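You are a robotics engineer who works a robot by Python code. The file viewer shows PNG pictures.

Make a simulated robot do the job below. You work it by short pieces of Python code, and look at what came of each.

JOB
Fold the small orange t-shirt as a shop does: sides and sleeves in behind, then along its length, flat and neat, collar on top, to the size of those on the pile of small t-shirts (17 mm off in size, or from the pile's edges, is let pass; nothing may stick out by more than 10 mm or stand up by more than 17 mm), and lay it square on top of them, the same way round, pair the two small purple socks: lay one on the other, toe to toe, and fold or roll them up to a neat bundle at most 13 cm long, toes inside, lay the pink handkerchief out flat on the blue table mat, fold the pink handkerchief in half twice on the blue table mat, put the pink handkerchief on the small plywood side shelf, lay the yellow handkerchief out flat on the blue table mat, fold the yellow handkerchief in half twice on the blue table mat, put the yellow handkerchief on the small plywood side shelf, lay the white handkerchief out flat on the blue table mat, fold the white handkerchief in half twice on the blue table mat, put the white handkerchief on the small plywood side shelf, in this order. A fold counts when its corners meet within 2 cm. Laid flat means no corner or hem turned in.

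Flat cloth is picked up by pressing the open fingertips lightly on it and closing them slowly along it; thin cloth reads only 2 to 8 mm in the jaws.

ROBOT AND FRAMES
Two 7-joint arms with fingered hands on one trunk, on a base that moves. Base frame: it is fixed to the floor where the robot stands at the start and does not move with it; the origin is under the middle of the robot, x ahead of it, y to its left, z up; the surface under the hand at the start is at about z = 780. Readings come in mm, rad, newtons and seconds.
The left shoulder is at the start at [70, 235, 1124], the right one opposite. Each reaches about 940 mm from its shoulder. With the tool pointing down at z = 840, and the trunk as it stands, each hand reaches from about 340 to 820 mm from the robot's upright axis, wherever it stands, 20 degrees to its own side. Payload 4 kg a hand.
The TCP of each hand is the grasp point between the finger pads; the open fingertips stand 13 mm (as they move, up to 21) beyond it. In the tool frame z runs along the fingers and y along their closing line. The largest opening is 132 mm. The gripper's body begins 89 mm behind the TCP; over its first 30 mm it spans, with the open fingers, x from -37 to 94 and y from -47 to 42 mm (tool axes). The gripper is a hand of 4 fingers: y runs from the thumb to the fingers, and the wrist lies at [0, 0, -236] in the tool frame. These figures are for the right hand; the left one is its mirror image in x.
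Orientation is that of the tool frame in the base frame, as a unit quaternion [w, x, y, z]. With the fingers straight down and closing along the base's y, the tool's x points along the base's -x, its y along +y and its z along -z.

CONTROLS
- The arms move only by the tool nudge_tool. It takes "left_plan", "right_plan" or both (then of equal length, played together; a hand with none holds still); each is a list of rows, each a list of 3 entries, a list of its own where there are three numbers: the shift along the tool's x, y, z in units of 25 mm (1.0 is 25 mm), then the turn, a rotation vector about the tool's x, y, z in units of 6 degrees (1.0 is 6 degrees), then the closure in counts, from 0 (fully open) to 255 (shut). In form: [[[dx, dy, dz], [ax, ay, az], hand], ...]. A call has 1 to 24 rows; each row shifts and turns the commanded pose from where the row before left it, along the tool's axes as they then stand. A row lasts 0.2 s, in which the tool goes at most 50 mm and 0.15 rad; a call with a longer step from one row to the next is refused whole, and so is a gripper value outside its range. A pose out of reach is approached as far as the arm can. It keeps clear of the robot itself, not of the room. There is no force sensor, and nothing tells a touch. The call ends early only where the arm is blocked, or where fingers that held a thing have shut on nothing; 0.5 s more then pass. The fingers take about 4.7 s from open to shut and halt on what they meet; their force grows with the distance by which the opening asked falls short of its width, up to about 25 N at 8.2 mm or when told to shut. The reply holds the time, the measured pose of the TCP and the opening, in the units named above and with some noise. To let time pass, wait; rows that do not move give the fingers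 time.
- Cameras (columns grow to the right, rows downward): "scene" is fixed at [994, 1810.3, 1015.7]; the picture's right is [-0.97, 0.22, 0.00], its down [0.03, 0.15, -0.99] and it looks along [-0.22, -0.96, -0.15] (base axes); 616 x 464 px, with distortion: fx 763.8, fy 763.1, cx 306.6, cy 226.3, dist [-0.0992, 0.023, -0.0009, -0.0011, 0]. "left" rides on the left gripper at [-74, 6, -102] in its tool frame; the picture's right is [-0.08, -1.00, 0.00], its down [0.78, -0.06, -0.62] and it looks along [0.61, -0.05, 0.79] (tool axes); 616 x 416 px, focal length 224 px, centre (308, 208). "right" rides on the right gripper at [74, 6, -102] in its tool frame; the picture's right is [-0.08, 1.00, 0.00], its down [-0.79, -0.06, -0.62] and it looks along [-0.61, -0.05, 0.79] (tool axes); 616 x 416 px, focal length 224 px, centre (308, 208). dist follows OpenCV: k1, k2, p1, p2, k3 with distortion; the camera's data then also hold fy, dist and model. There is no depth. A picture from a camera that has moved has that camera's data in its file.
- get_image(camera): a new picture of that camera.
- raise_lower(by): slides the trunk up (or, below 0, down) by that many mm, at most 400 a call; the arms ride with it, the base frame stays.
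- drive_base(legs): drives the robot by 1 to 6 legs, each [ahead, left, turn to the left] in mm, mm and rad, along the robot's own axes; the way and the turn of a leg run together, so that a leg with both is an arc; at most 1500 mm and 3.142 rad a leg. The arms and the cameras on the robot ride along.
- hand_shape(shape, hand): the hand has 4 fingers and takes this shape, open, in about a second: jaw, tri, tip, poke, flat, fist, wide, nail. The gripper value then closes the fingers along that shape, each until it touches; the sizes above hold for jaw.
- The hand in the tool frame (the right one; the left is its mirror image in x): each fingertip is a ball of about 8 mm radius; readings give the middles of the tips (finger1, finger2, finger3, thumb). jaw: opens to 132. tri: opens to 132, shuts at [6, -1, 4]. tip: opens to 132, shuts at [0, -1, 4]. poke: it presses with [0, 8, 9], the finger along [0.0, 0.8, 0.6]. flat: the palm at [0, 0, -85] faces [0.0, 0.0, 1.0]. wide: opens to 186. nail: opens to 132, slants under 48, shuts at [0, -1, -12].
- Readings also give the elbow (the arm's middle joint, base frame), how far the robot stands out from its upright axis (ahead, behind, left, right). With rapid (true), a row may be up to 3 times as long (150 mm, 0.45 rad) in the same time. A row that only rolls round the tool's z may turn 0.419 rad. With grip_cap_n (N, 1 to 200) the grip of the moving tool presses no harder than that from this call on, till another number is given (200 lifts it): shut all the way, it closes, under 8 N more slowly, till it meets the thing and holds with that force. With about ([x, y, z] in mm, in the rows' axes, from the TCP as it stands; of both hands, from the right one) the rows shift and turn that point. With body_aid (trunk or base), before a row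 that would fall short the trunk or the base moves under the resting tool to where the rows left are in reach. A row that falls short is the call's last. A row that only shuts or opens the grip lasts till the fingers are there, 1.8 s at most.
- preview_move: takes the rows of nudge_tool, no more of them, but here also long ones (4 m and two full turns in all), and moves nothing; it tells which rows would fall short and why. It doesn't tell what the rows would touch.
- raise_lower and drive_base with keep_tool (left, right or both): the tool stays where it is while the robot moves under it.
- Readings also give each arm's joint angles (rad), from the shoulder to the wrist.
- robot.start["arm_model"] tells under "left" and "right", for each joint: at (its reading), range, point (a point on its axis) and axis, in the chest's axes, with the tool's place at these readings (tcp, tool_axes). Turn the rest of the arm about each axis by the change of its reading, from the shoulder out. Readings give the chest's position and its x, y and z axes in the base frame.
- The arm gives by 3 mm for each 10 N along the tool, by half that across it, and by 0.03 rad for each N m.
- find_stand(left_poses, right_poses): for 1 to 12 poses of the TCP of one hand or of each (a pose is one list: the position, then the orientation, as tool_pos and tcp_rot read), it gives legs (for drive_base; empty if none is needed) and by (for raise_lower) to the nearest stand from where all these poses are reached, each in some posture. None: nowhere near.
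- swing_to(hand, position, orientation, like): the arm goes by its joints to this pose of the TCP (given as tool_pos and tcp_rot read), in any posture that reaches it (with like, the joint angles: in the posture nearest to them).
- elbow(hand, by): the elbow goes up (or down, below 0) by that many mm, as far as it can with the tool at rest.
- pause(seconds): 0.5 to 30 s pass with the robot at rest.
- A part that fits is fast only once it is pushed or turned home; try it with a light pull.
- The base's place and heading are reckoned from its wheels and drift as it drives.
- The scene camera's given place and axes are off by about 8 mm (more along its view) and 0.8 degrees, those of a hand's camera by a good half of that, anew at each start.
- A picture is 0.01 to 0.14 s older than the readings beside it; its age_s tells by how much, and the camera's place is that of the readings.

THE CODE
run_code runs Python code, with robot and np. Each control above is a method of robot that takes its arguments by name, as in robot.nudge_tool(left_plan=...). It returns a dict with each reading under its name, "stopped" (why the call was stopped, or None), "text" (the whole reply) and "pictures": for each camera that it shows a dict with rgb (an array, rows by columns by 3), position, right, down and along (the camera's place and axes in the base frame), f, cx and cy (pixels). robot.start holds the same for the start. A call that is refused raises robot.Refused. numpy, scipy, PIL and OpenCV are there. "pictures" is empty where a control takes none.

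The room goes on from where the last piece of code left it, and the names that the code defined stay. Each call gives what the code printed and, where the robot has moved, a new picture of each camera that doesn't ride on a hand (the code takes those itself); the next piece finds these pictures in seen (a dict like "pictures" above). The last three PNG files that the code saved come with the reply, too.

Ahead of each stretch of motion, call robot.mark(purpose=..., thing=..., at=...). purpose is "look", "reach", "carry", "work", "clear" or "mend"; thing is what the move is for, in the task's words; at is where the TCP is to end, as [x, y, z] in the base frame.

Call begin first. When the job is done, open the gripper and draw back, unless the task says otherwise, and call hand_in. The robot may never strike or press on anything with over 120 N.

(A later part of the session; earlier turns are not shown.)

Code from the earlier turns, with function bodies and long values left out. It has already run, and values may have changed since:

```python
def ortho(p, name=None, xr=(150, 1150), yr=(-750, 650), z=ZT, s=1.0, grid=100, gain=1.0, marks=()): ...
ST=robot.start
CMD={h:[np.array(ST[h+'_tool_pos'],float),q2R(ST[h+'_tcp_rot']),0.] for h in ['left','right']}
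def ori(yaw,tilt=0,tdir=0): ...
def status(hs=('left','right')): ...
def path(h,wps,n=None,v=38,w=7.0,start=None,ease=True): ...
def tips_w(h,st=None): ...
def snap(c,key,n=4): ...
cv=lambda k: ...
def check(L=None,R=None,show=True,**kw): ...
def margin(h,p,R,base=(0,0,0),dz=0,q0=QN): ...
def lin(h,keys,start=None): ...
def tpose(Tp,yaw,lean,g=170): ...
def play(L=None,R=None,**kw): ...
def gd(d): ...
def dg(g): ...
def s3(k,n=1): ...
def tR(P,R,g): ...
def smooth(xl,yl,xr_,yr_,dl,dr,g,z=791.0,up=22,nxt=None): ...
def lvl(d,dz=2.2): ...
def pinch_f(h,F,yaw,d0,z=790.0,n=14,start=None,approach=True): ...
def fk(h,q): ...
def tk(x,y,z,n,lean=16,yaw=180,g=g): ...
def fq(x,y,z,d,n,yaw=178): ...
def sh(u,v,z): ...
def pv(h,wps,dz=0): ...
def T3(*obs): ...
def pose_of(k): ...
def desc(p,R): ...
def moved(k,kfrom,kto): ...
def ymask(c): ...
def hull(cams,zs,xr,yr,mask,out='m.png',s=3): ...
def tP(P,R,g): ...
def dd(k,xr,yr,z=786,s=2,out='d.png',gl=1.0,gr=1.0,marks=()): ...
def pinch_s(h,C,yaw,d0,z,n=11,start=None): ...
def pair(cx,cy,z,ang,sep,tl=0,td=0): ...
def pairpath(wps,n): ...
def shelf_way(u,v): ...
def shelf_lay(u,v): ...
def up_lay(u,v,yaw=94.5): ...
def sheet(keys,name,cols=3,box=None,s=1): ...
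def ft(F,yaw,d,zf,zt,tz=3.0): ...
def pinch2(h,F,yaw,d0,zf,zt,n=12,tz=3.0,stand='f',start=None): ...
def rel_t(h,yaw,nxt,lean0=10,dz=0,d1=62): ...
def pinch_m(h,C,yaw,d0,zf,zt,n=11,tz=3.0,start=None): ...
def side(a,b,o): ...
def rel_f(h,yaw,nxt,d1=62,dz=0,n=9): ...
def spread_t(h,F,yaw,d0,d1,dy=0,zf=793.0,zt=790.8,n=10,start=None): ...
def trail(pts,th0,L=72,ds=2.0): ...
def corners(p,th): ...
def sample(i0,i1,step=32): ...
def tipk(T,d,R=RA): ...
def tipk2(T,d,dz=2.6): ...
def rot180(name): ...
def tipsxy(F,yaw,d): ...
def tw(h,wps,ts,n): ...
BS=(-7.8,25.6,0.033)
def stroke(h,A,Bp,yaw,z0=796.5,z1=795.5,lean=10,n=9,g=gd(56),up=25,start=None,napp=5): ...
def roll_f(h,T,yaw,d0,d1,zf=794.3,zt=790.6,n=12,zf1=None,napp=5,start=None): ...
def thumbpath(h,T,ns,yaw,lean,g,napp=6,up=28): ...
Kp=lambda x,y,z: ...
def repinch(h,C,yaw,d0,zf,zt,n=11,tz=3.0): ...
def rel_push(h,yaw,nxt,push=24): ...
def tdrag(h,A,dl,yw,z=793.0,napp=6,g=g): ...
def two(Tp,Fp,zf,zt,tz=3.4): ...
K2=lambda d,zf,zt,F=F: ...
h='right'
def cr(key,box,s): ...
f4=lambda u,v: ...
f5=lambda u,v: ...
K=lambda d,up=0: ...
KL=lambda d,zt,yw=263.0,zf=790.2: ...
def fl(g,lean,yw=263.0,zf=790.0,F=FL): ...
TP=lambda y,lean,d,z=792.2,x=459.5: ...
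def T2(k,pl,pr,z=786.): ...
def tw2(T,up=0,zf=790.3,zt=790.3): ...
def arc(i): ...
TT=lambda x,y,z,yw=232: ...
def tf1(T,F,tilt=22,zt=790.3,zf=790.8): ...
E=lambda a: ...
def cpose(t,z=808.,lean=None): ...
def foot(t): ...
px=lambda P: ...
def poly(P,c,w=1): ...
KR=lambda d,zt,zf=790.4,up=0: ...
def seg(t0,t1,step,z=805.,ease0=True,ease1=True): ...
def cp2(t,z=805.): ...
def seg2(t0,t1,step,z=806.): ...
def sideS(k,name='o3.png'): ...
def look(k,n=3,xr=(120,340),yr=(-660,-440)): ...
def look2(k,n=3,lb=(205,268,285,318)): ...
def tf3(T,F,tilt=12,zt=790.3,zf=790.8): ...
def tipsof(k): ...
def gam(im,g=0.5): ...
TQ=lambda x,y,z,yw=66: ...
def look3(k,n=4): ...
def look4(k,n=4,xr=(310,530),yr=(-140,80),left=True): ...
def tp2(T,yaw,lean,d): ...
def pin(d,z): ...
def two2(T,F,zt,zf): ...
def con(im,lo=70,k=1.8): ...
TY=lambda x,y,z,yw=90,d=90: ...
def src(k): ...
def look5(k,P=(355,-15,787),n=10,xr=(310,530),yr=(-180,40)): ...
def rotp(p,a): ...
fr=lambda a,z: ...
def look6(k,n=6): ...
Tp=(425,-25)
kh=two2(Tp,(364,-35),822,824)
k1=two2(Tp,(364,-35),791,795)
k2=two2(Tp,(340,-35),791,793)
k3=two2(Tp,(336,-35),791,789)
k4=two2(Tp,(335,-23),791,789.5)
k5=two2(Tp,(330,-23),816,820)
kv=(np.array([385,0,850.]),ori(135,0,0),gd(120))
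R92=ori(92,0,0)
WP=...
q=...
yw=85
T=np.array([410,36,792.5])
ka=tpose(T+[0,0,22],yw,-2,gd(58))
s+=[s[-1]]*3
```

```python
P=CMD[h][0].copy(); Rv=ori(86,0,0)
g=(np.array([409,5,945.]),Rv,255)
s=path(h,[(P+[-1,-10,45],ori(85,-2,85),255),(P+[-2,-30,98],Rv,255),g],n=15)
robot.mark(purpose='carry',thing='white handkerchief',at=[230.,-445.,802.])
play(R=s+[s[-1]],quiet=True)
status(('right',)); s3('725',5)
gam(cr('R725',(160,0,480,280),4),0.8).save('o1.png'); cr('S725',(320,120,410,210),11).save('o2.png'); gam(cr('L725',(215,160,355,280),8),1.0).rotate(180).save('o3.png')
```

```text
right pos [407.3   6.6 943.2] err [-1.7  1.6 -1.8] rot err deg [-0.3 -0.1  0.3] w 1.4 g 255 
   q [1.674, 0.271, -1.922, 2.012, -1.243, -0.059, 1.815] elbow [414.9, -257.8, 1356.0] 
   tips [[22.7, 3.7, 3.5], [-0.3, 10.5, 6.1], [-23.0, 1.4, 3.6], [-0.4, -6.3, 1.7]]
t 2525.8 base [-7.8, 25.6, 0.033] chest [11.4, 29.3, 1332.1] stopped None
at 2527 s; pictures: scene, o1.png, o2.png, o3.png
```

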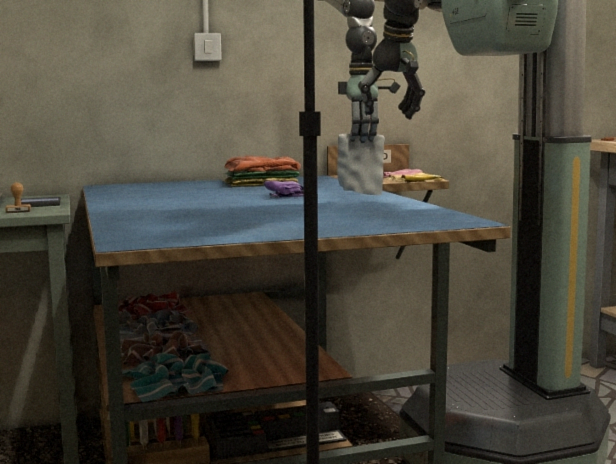

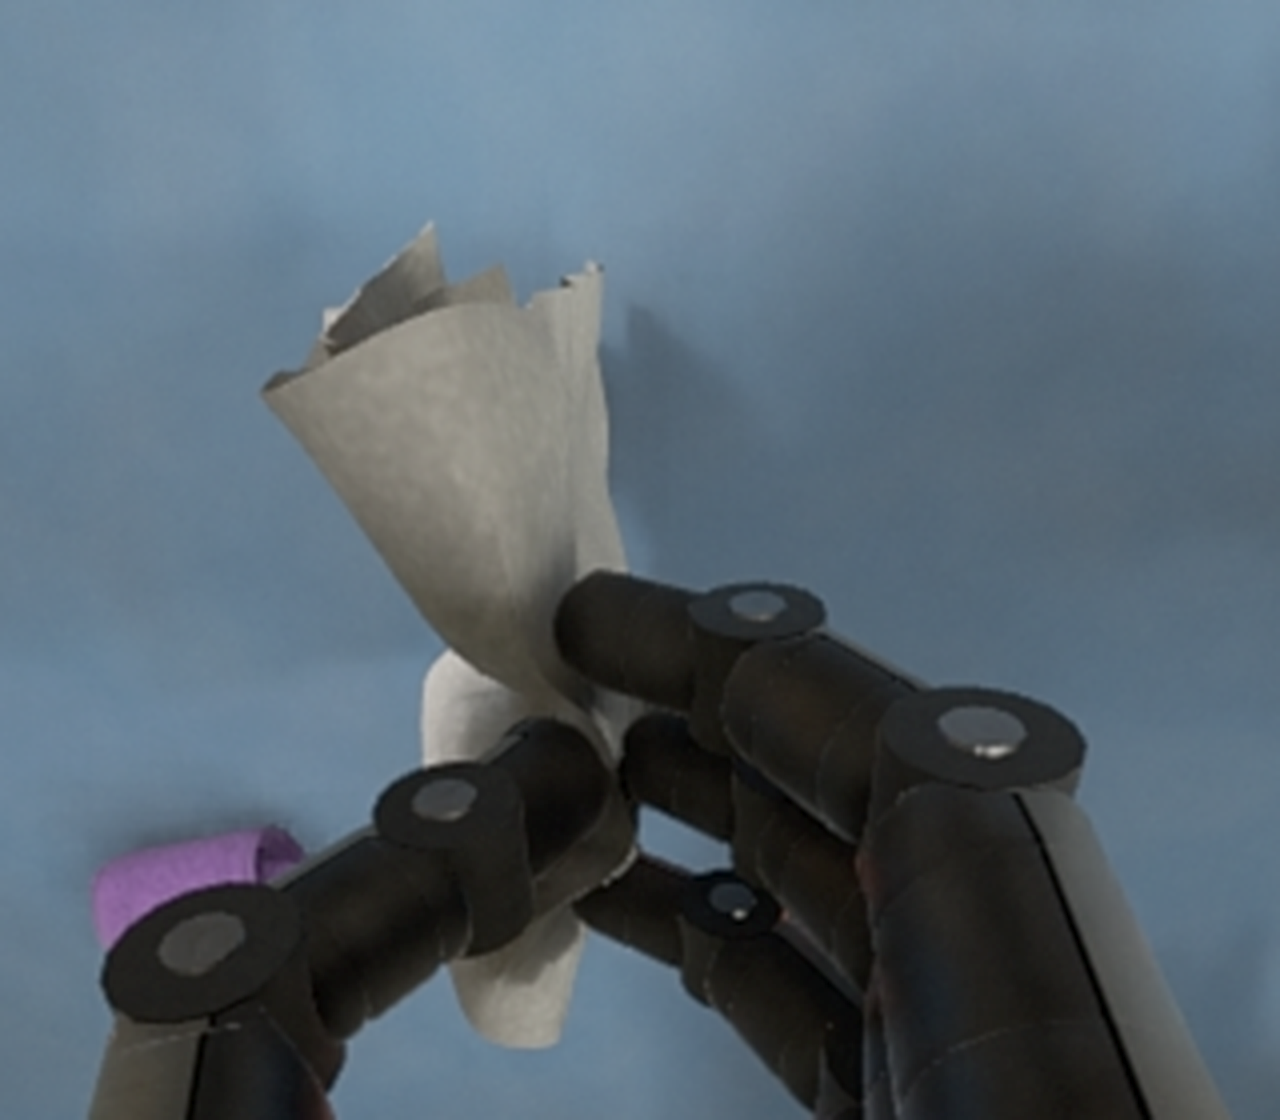

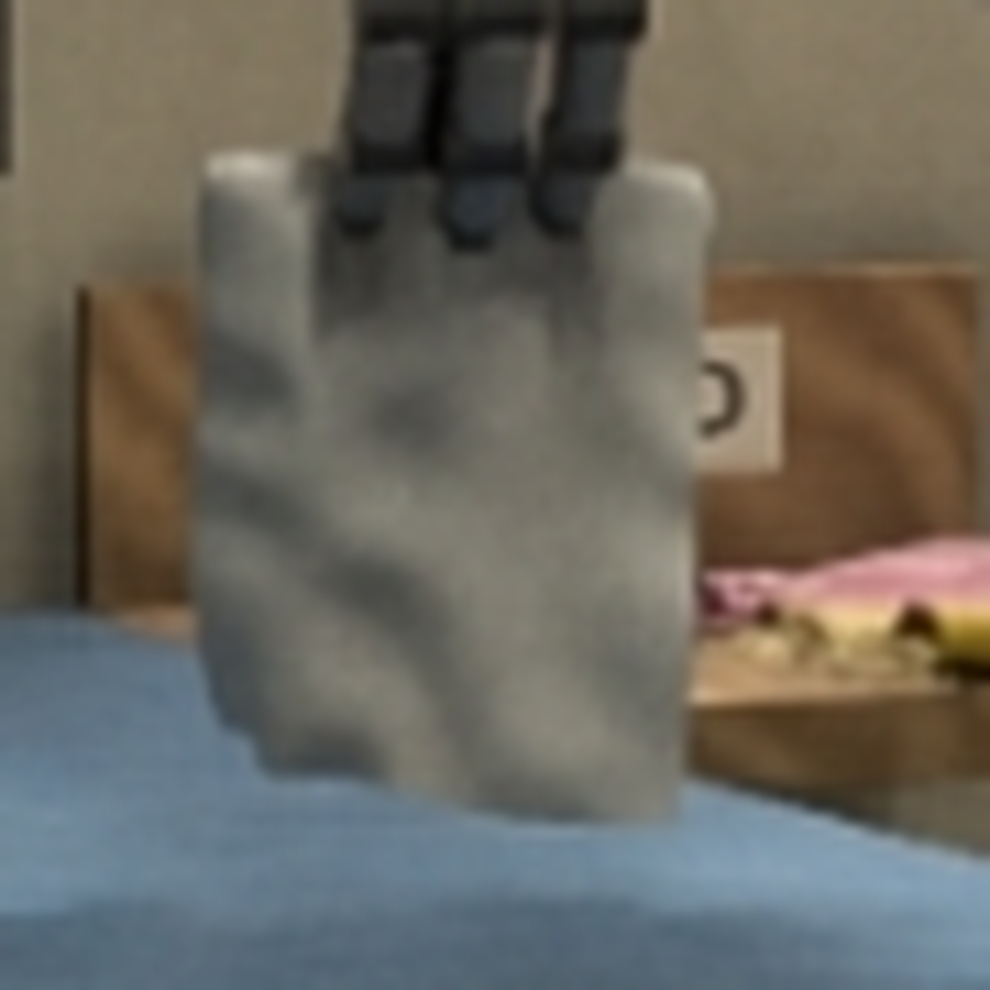

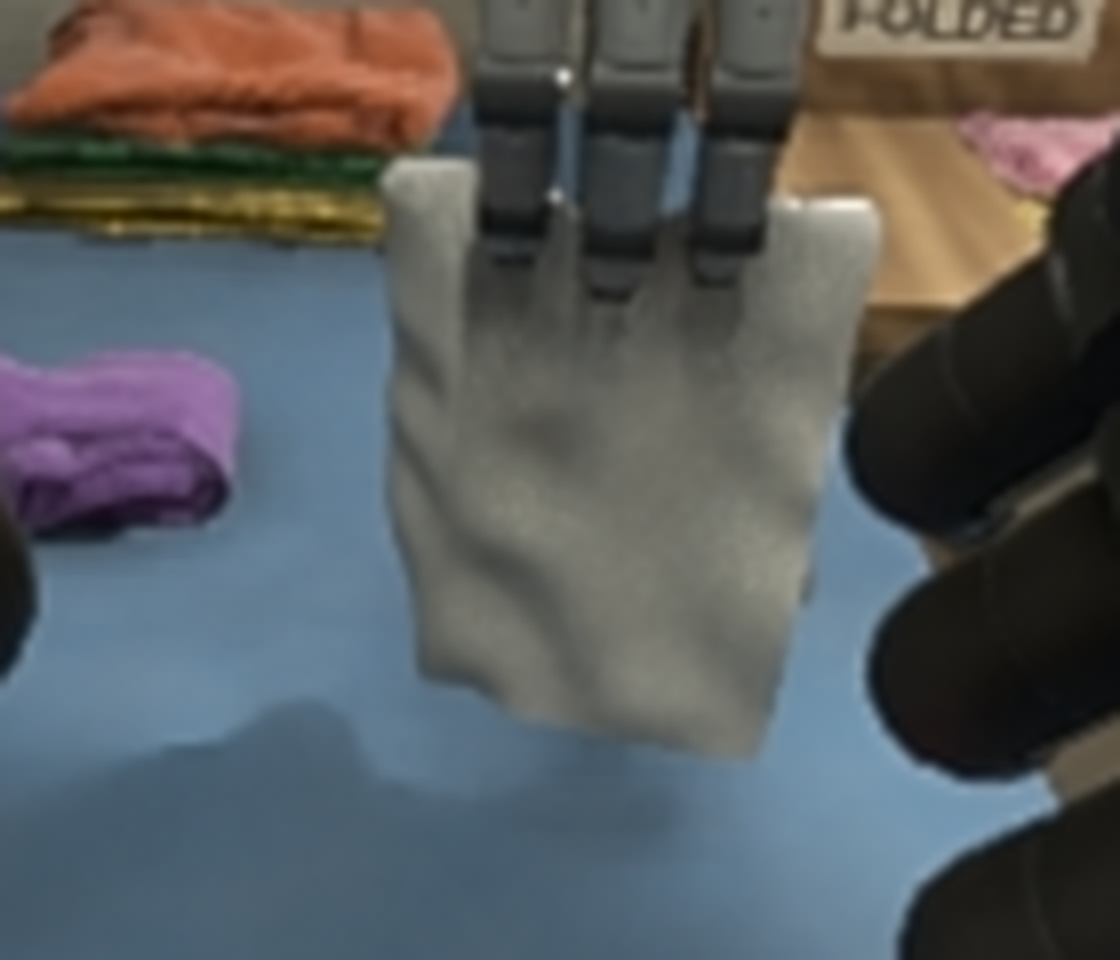

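```python
s=path(h,[(np.array([395,-180,955.]),ori(88,0,0),255),(np.array([320,-400,955.]),R92,255),(np.array([238,-572,945.]),R92,255)],v=32)
robot.mark(purpose='carry',thing='white handkerchief',at=[230.,-445.,802.])
play(R=s+[s[-1]]*2,quiet=True)
status(('right',)); s3('726',5)
ortho(cv('R726'),'o1.png',z=782,xr=(100,380),yr=(-680,-360),s=3.2,grid=20,gain=1.3); gam(cr('R726',(0,0,616,416),2),0.8).save('o2.png'); cr('S726',(320,110,450,200),8).save('o3.png'); print(cv('R726')['position'])
```

```text
right pos [ 238.8 -571.4  944.6] err [ 0.8  0.6 -0.4] rot err deg [-0.5 -0.   0.1] w 1.4 g 255 
   q [1.293, 2.023, -1.669, 1.976, -1.192, -0.03, -0.061] elbow [-37.0, -535.7, 1362.1] 
   tips [[22.7, 3.7, 3.5], [-0.3, 10.5, 6.1], [-23.0, 1.4, 3.6], [-0.4, -6.3, 1.7]]
t 2533.2 base [-7.8, 25.6, 0.033] chest [9.3, 26.5, 1332.6] stopped None
[ 162.9 -568.8 1052.7]
at 2533 s; pictures: scene, o1.png, o2.png, o3.png
```

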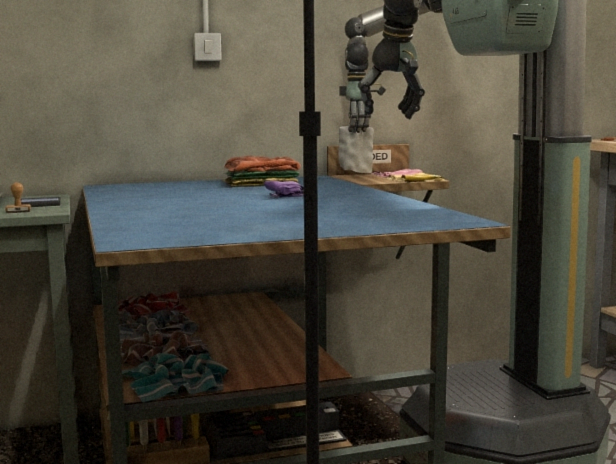

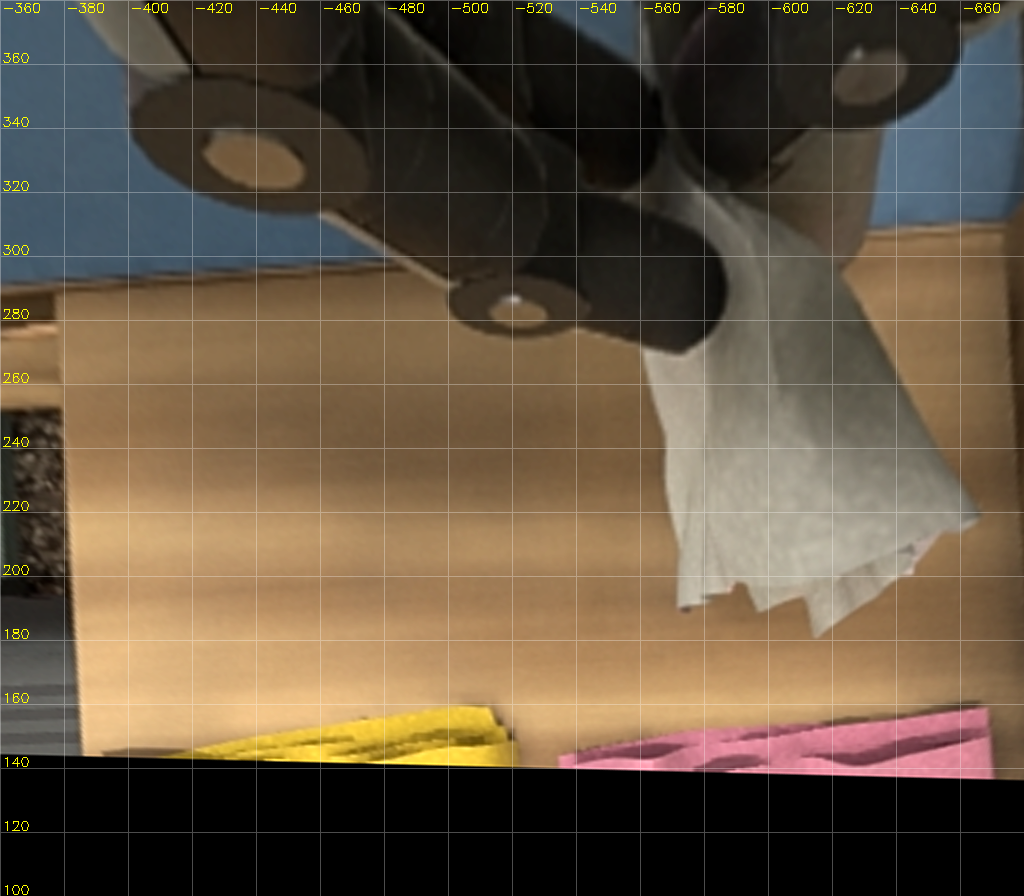

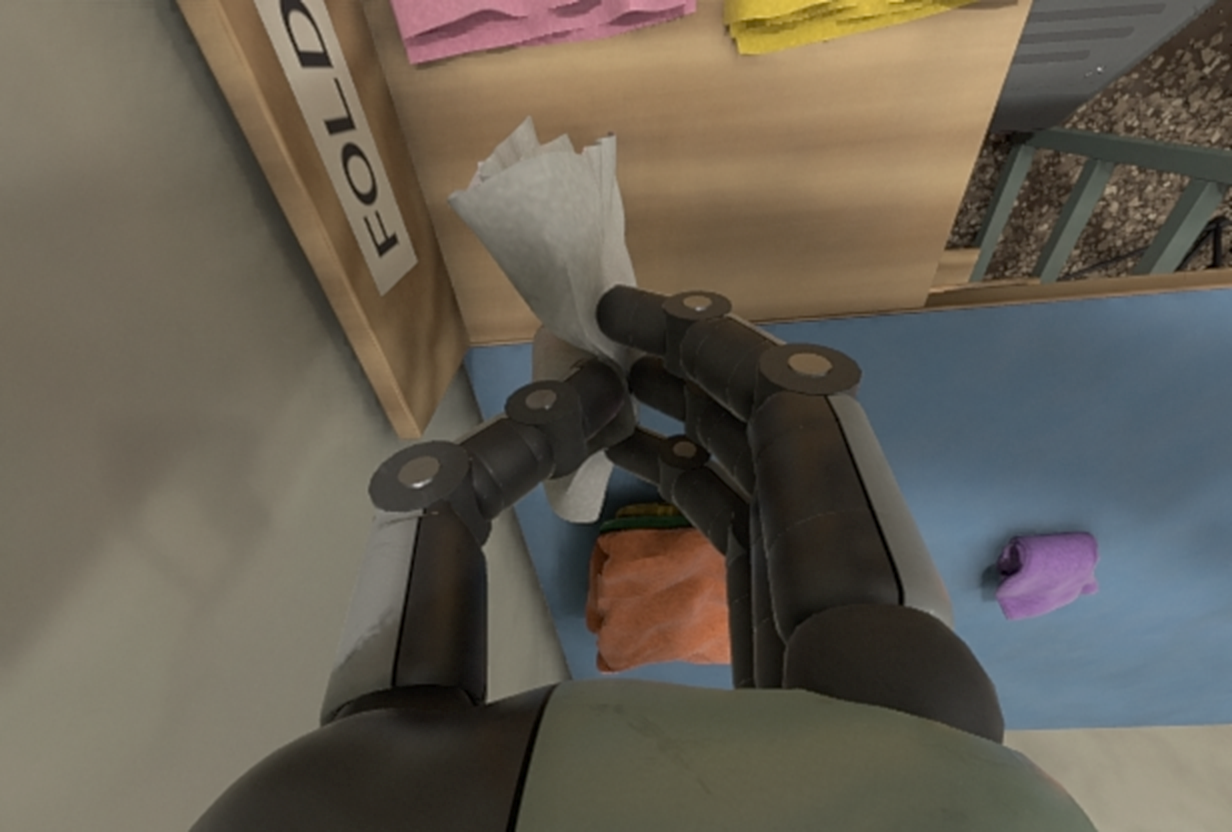

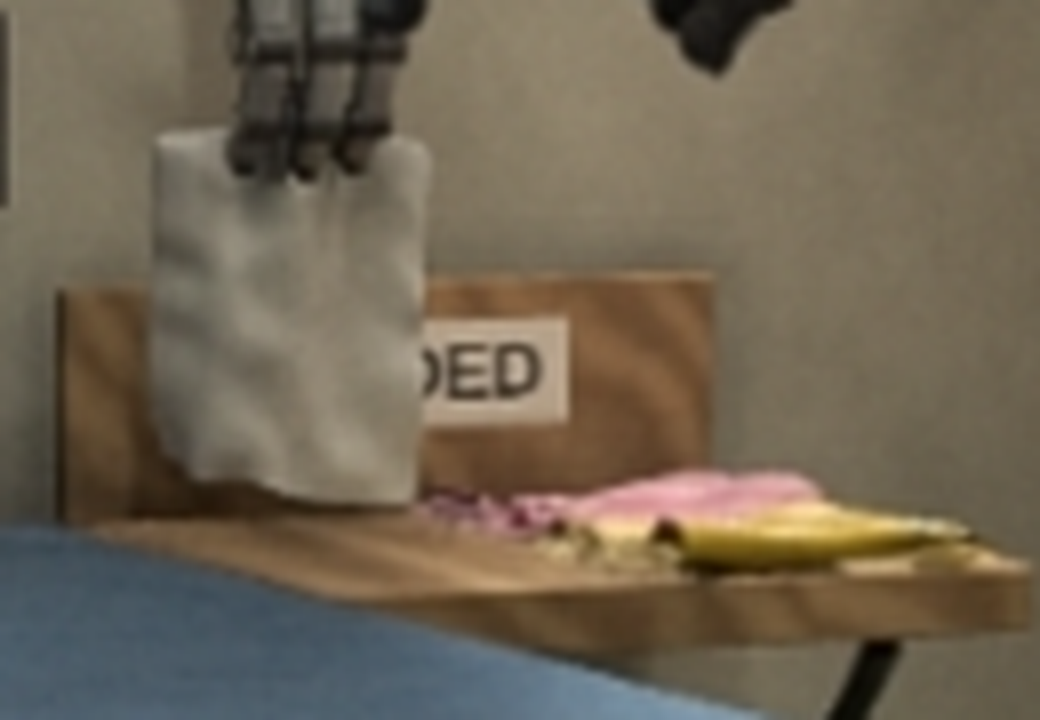

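```python
Rs=ori(92.5,0,0)
s=path(h,[(np.array([232,-590,928.]),Rs,255)],n=4)
s+=path(h,[(np.array([231,-582,912.]),Rs,255),(np.array([229,-532,863.]),Rs,255),(np.array([227,-481,824.]),ori(92.5,5,272.5),255),(np.array([226,-449,802.]),ori(92.5,10,272.5),255)],v=18,start=s[-1])
robot.mark(purpose='carry',thing='white handkerchief',at=[float(v) for v in s[-1][0]])
play(R=s+[s[-1]],quiet=True)
look('727',4,xr=(120,340),yr=(-620,-390))
```

```text
right pos [ 226.3 -448.7  801.9] err [ 0.3  0.3 -0.1] rot err deg [-0.2 -0.   0. ] w 1.4 g 255 
   q [1.112, 1.655, -2.061, 2.164, -0.745, -0.611, 0.307] elbow [76.0, -554.1, 1315.0] 
   tips [[22.7, 3.7, 3.5], [-0.3, 10.5, 6.1], [-23.0, 1.4, 3.6], [-0.4, -6.3, 1.7]]
t 2537.9 base [-7.8, 25.6, 0.033] chest [9.5, 27.1, 1328.7] stopped None
[[ 203.5 -446.7  797.8]
 [ 226.2 -439.4  794. ]
 [ 249.2 -446.9  798.1]
 [ 227.  -455.2  801.3]]
cam [ 149.7 -428.5  907.7]
at 2539 s; pictures: scene, o1.png, o2.png, o3.png
```

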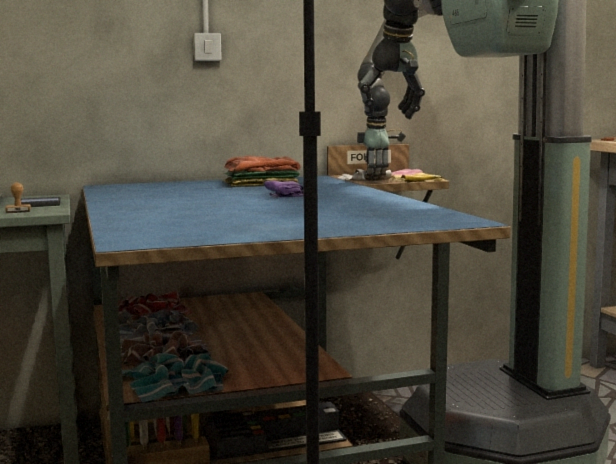

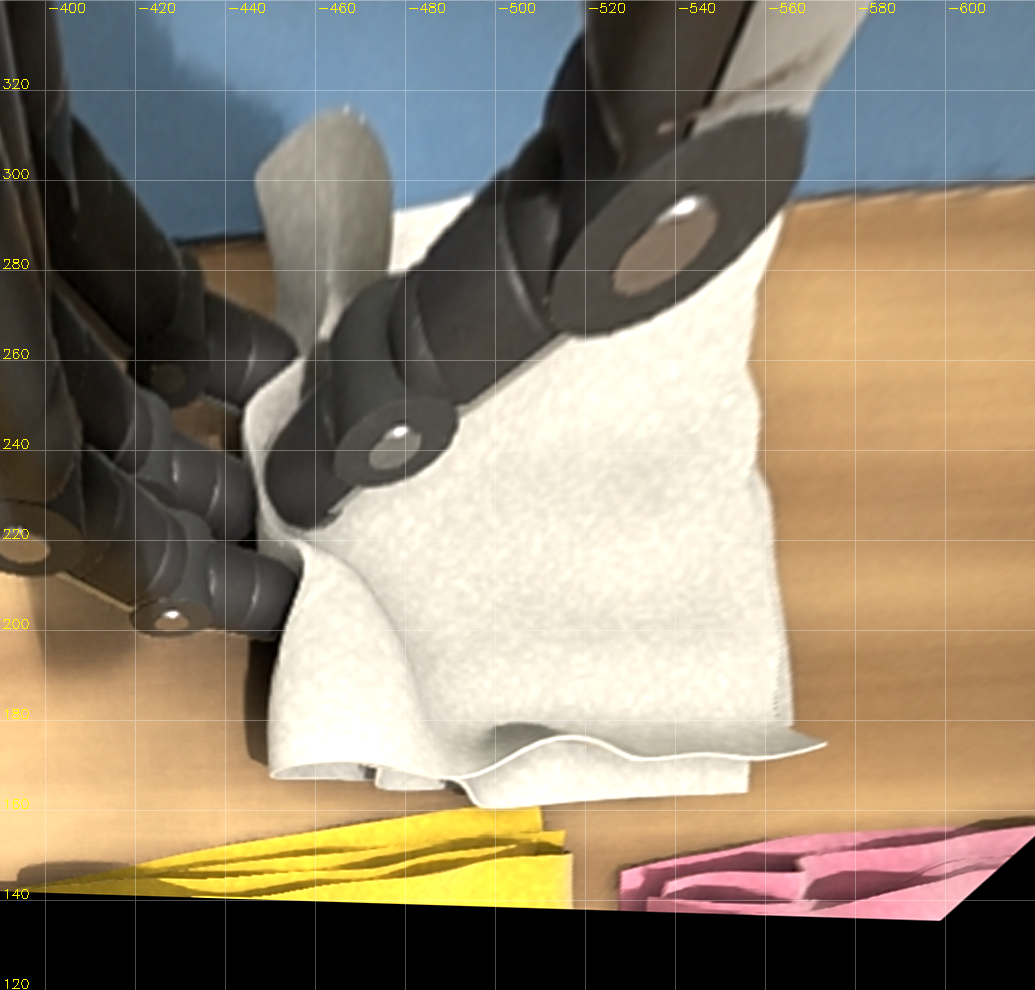

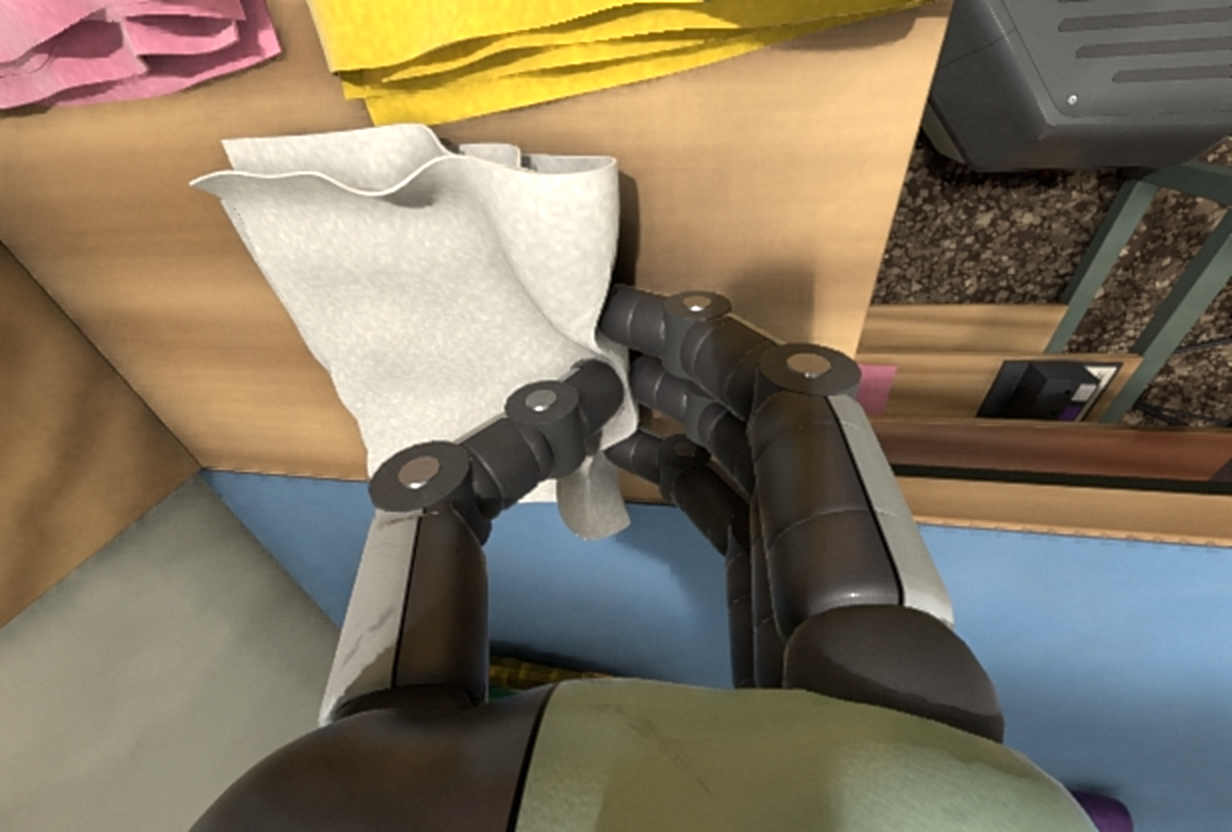

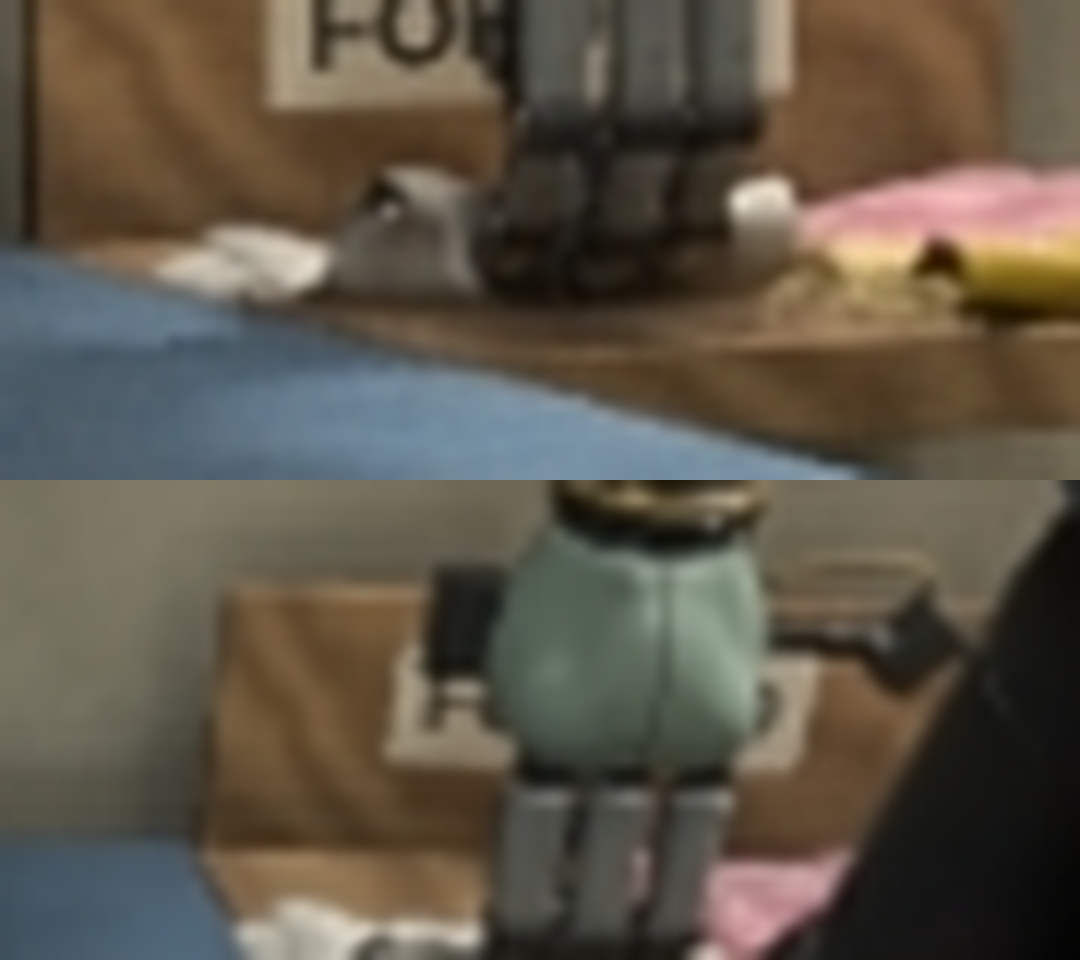

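```python
T=np.array([227,-455.,800.5]); yw=92.5
k1=tpose(T+[0,1,-1],yw,3,gd(40)); k2=tpose(T+[0,4,-2],yw,5,gd(66)); k3=tpose(T+[0,10,8],yw,6,gd(70)); k4=tpose(T+[0,4,40],yw,5,gd(90))
kv=(np.array([212,-490,872.]),ori(92.5,0,0),gd(130))
s=lin(h,[k1+(4,),k2+(4,),k2+(1,),k3+(2,),k4+(3,)])+path(h,[kv],start=k4,v=26)+[kv]*3
robot.mark(purpose='clear',thing='white handkerchief',at=[float(v) for v in kv[0]])
play(R=s,quiet=True)
look('728',6,xr=(120,340),yr=(-620,-390))
```

```text
right pos [ 212.  -490.1  871.8] err [ 0.  -0.1 -0.2] rot err deg [-0.1 -0.   0. ] w 112.0 g 38.63636363636363 
   q [1.255, 1.972, -1.937, 2.15, -0.929, -0.236, 0.066] elbow [-23.9, -540.9, 1354.1] 
   tips [[22.8, 63.0, 5.2], [0.0, 63.0, 5.4], [-23.0, 63.0, 6.0], [-0.5, -66.3, 4.9]]
t 2544.1 base [-7.8, 25.6, 0.033] chest [9.2, 26.9, 1332.4] stopped None
[[ 186.5 -428.2  866.5]
 [ 209.2 -427.2  866.3]
 [ 232.2 -426.2  865.7]
 [ 215.4 -556.3  867. ]]
cam [ 136.  -488.6  979.9]
at 2544 s; pictures: scene, o1.png, o2.png, o3.png
```

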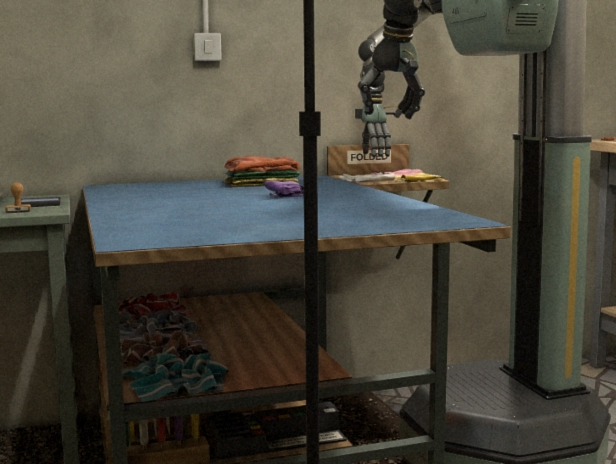

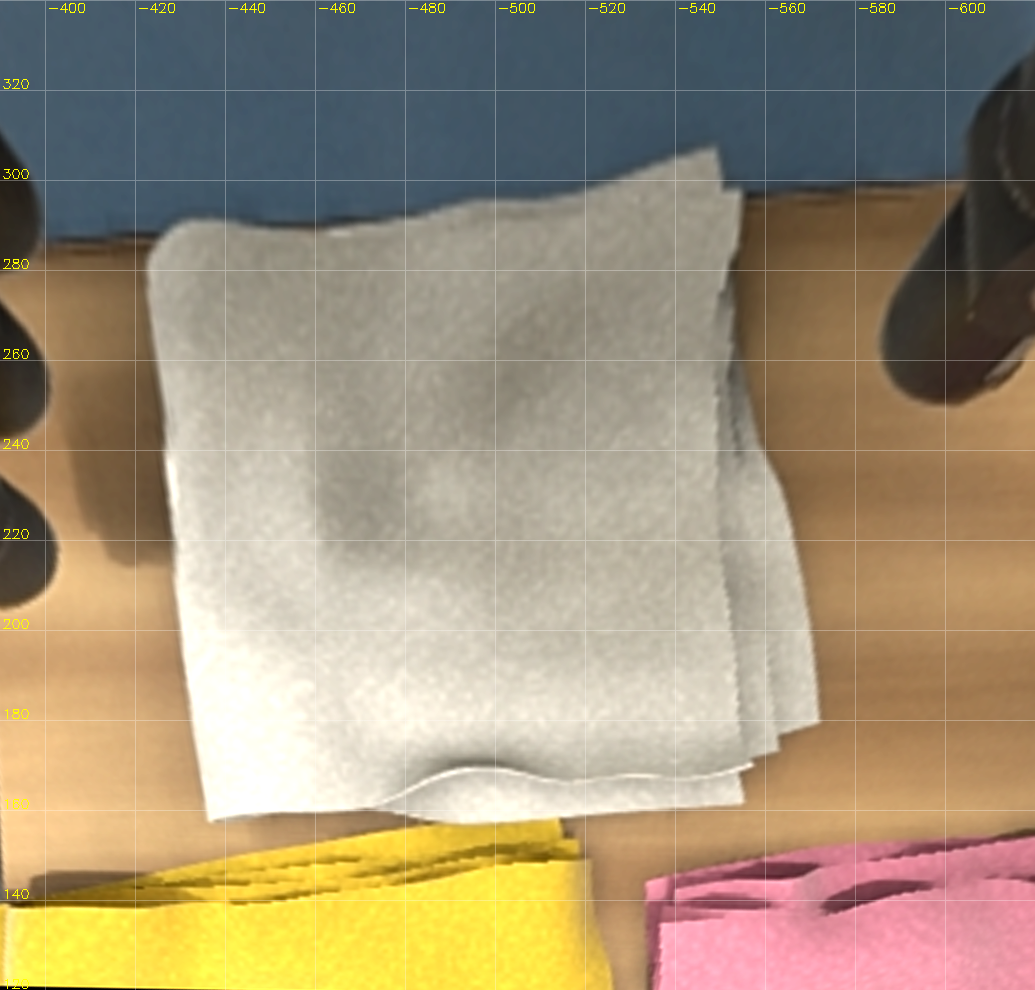

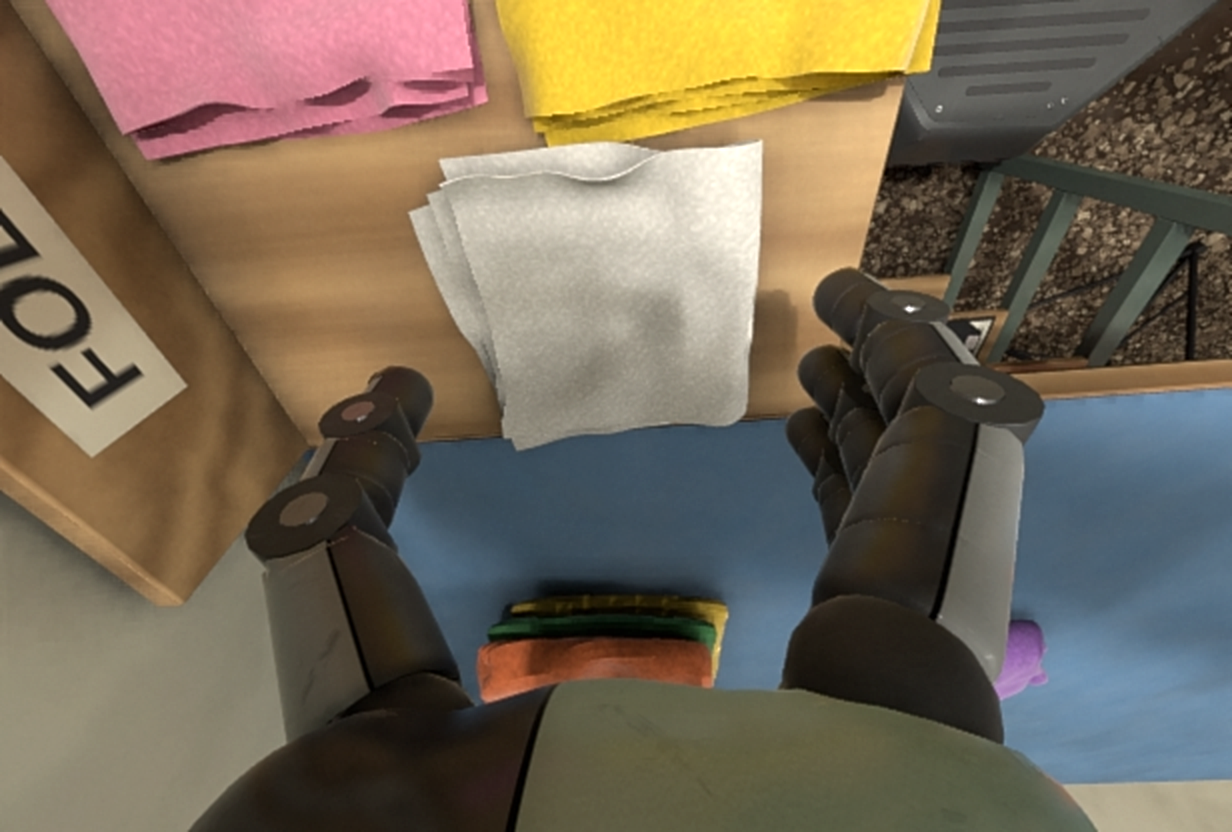

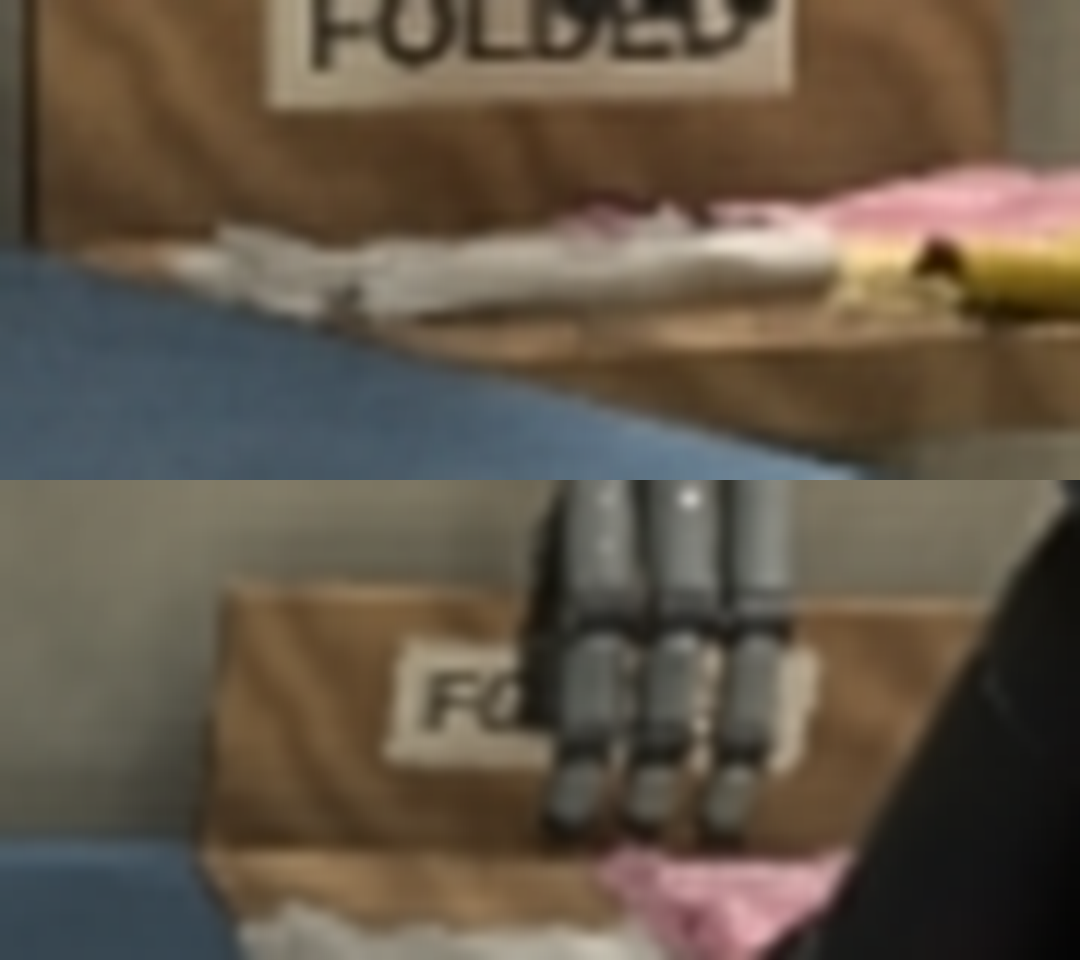

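```python
kh=tf1((212,-568),(164,-533),16,zt=808,zf=812); print(tipsof(kh), np.degrees(np.arctan2(*kh[1].apply([0,1,0])[1::-1])), kh[0]+kh[1].apply([74,6,-102]))
s=path(h,[kh],v=22,w=6)+[kh]*6
ok=check(R=s)
if ok:
    robot.mark(purpose='mend',thing='white handkerchief',at=[float(v) for v in kh[0]])
    play(R=s,quiet=True)
def look7(k,n=5,z=786):
    status(('right',)); print(tips_w(h)); snap('right','R'+k,n)
    ortho(cv('R'+k),'o1.png',z=z,xr=(130,320),yr=(-600,-410),s=5.3,grid=10,gain=1.15)
    gam(cr('R'+k,(130,40,480,300),4),0.9).save('o2.png'); print('cam',cv('R'+k)['position'])
look7('729')
```

```text
[[ 164. -533.  812.]
 [ 184. -522.  817.]
 [ 203. -511.  822.]
 [ 212. -568.  808.]] 122.05255219231843 [ 121.8 -604.2  899.3]
every row is in reach
right pos [ 197.4 -545.4  817. ] err [0.4 0.2 0.2] rot err deg [-0.4  0.   0.1] w 37.1 g 183.71538127304714 
   q [1.196, 1.895, -2.126, 1.717, -0.6, 0.286, -0.714] elbow [-3.1, -546.0, 1344.9] 
   tips [[22.4, 25.6, 4.6], [0.3, 26.3, 4.7], [-23.4, 25.9, 5.0], [0.0, -28.2, 4.3]]
t 2547.7 base [-7.8, 25.6, 0.033] chest [9.2, 26.5, 1330.7] stopped None
[[ 165.4 -533.7  812.5]
 [ 183.8 -522.4  817.2]
 [ 204.2 -511.2  822. ]
 [ 212.5 -567.7  807.7]]
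cam [ 120.8 -606.9  905.2]
at 2548 s; pictures: scene, o1.png, o2.png
```

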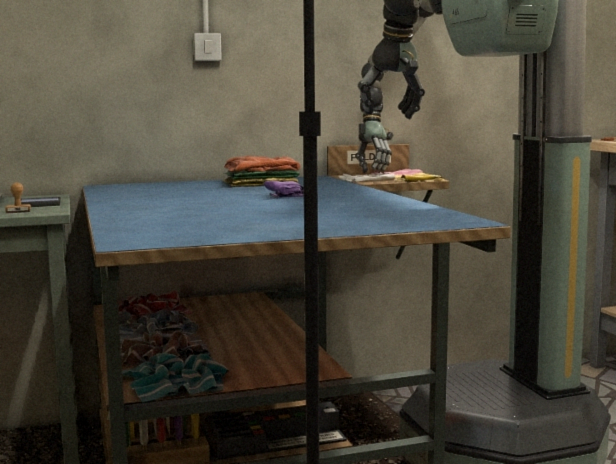

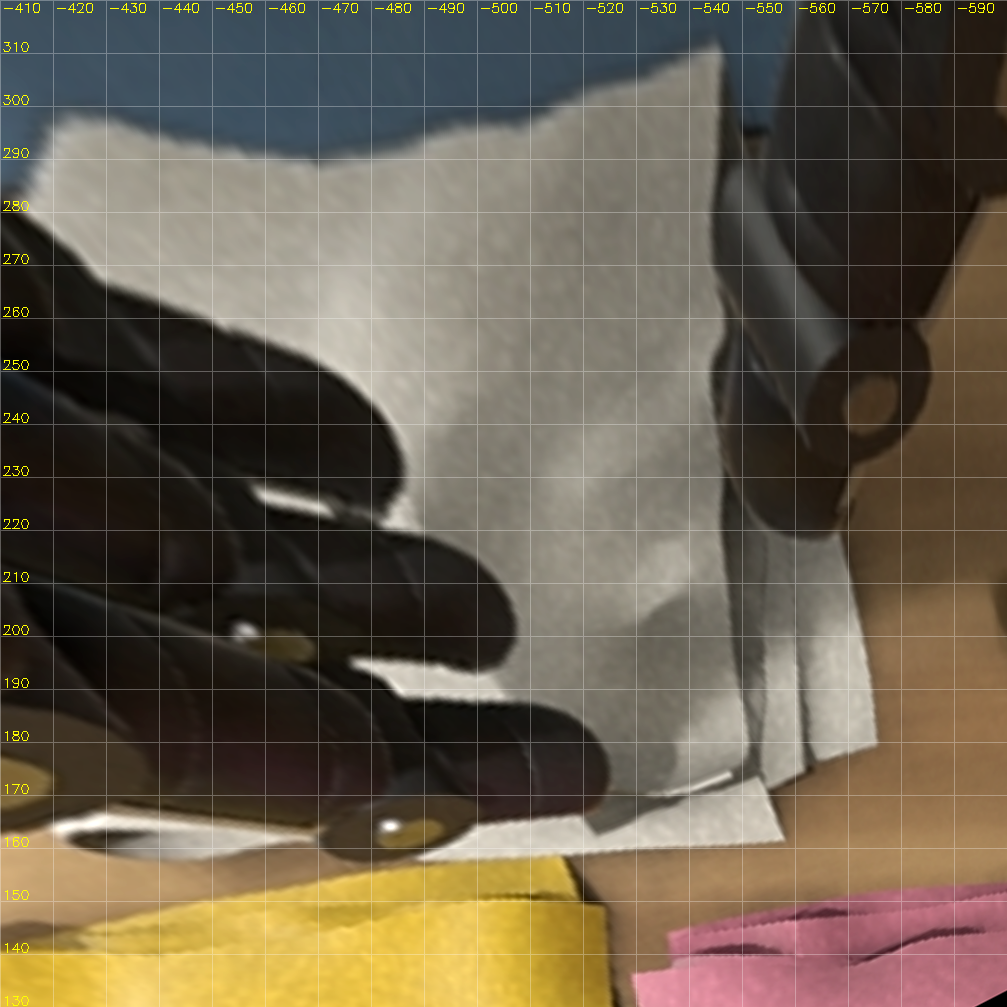

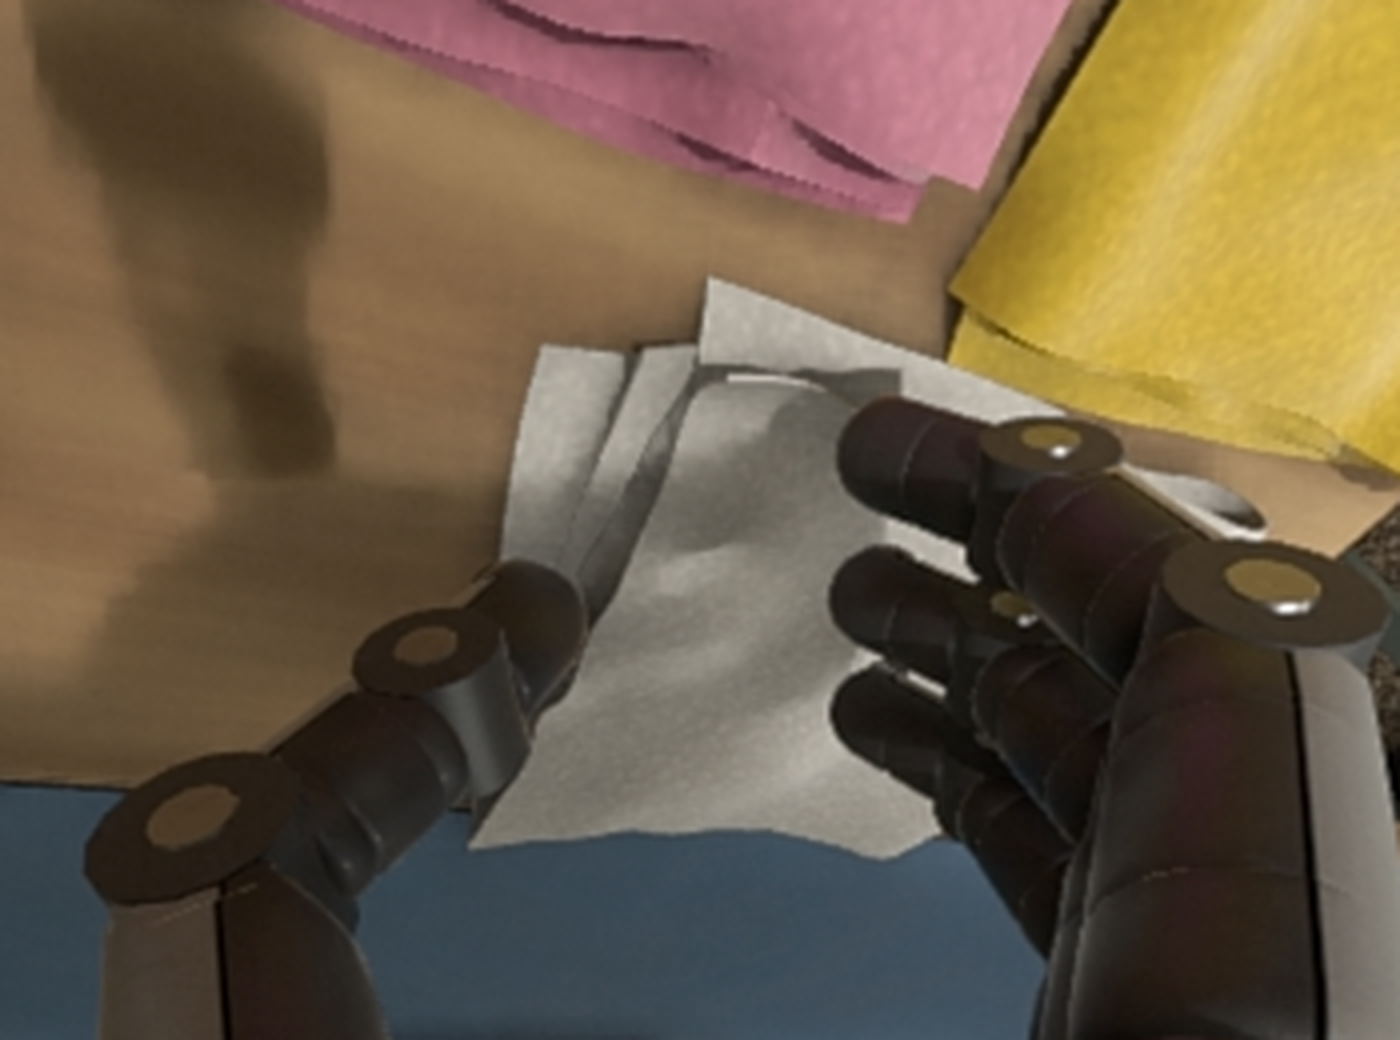

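```python
tl=26; Tp=(208,-568)
k0=tf1(Tp,(171,-533),tl,zt=802,zf=806); k1=tf1(Tp,(166,-533),tl,zt=791,zf=795); k2=tf1(Tp,(164,-533),tl,zt=788.5,zf=790); k3=tf1((206,-568),(167,-549),tl,zt=788.5,zf=790)
print(tipsof(k2),tipsof(k3),k3[0]+k3[1].apply([74,6,-102]))
s=lin(h,[k0+(4,),k0+(1,),k1+(3,),k2+(2,),k2+(1,),k3+(8,),k3+(2,)])
if check(R=s):
    robot.mark(purpose='mend',thing='white handkerchief',at=[float(v) for v in k3[0]])
    play(R=s,quiet=True)
look7('730')
```

```text
[[ 164. -533.  790.]
 [ 183. -524.  799.]
 [ 203. -515.  807.]
 [ 208. -568.  788.]] [[ 167. -549.  790.]
 [ 186. -539.  798.]
 [ 205. -528.  806.]
 [ 206. -568.  788.]] [ 117.  -626.5  865.4]
every row is in reach
right pos [ 194.6 -552.8  800.3] err [-0.4  1.7  3.1] rot err deg [-0.3 -0.2  0.2] w 17.8 g 218.70675770952016 
   q [1.079, 1.77, -2.208, 1.513, -0.36, 0.597, -0.698] elbow [36.0, -553.1, 1335.0] 
   tips [[23.4, 17.1, 6.0], [0.6, 17.3, 5.2], [-23.5, 16.6, 5.2], [-0.4, -16.5, 1.5]]
t 2552.3 base [-7.8, 25.6, 0.033] chest [8.7, 28.0, 1331.8] stopped None
[[ 166.7 -547.7  791.8]
 [ 185.2 -537.3  800.3]
 [ 205.4 -526.8  808.2]
 [ 204.3 -564.9  794.5]]
cam [ 114.8 -628.5  873.1]
at 2552 s; pictures: scene, o1.png, o2.png
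```

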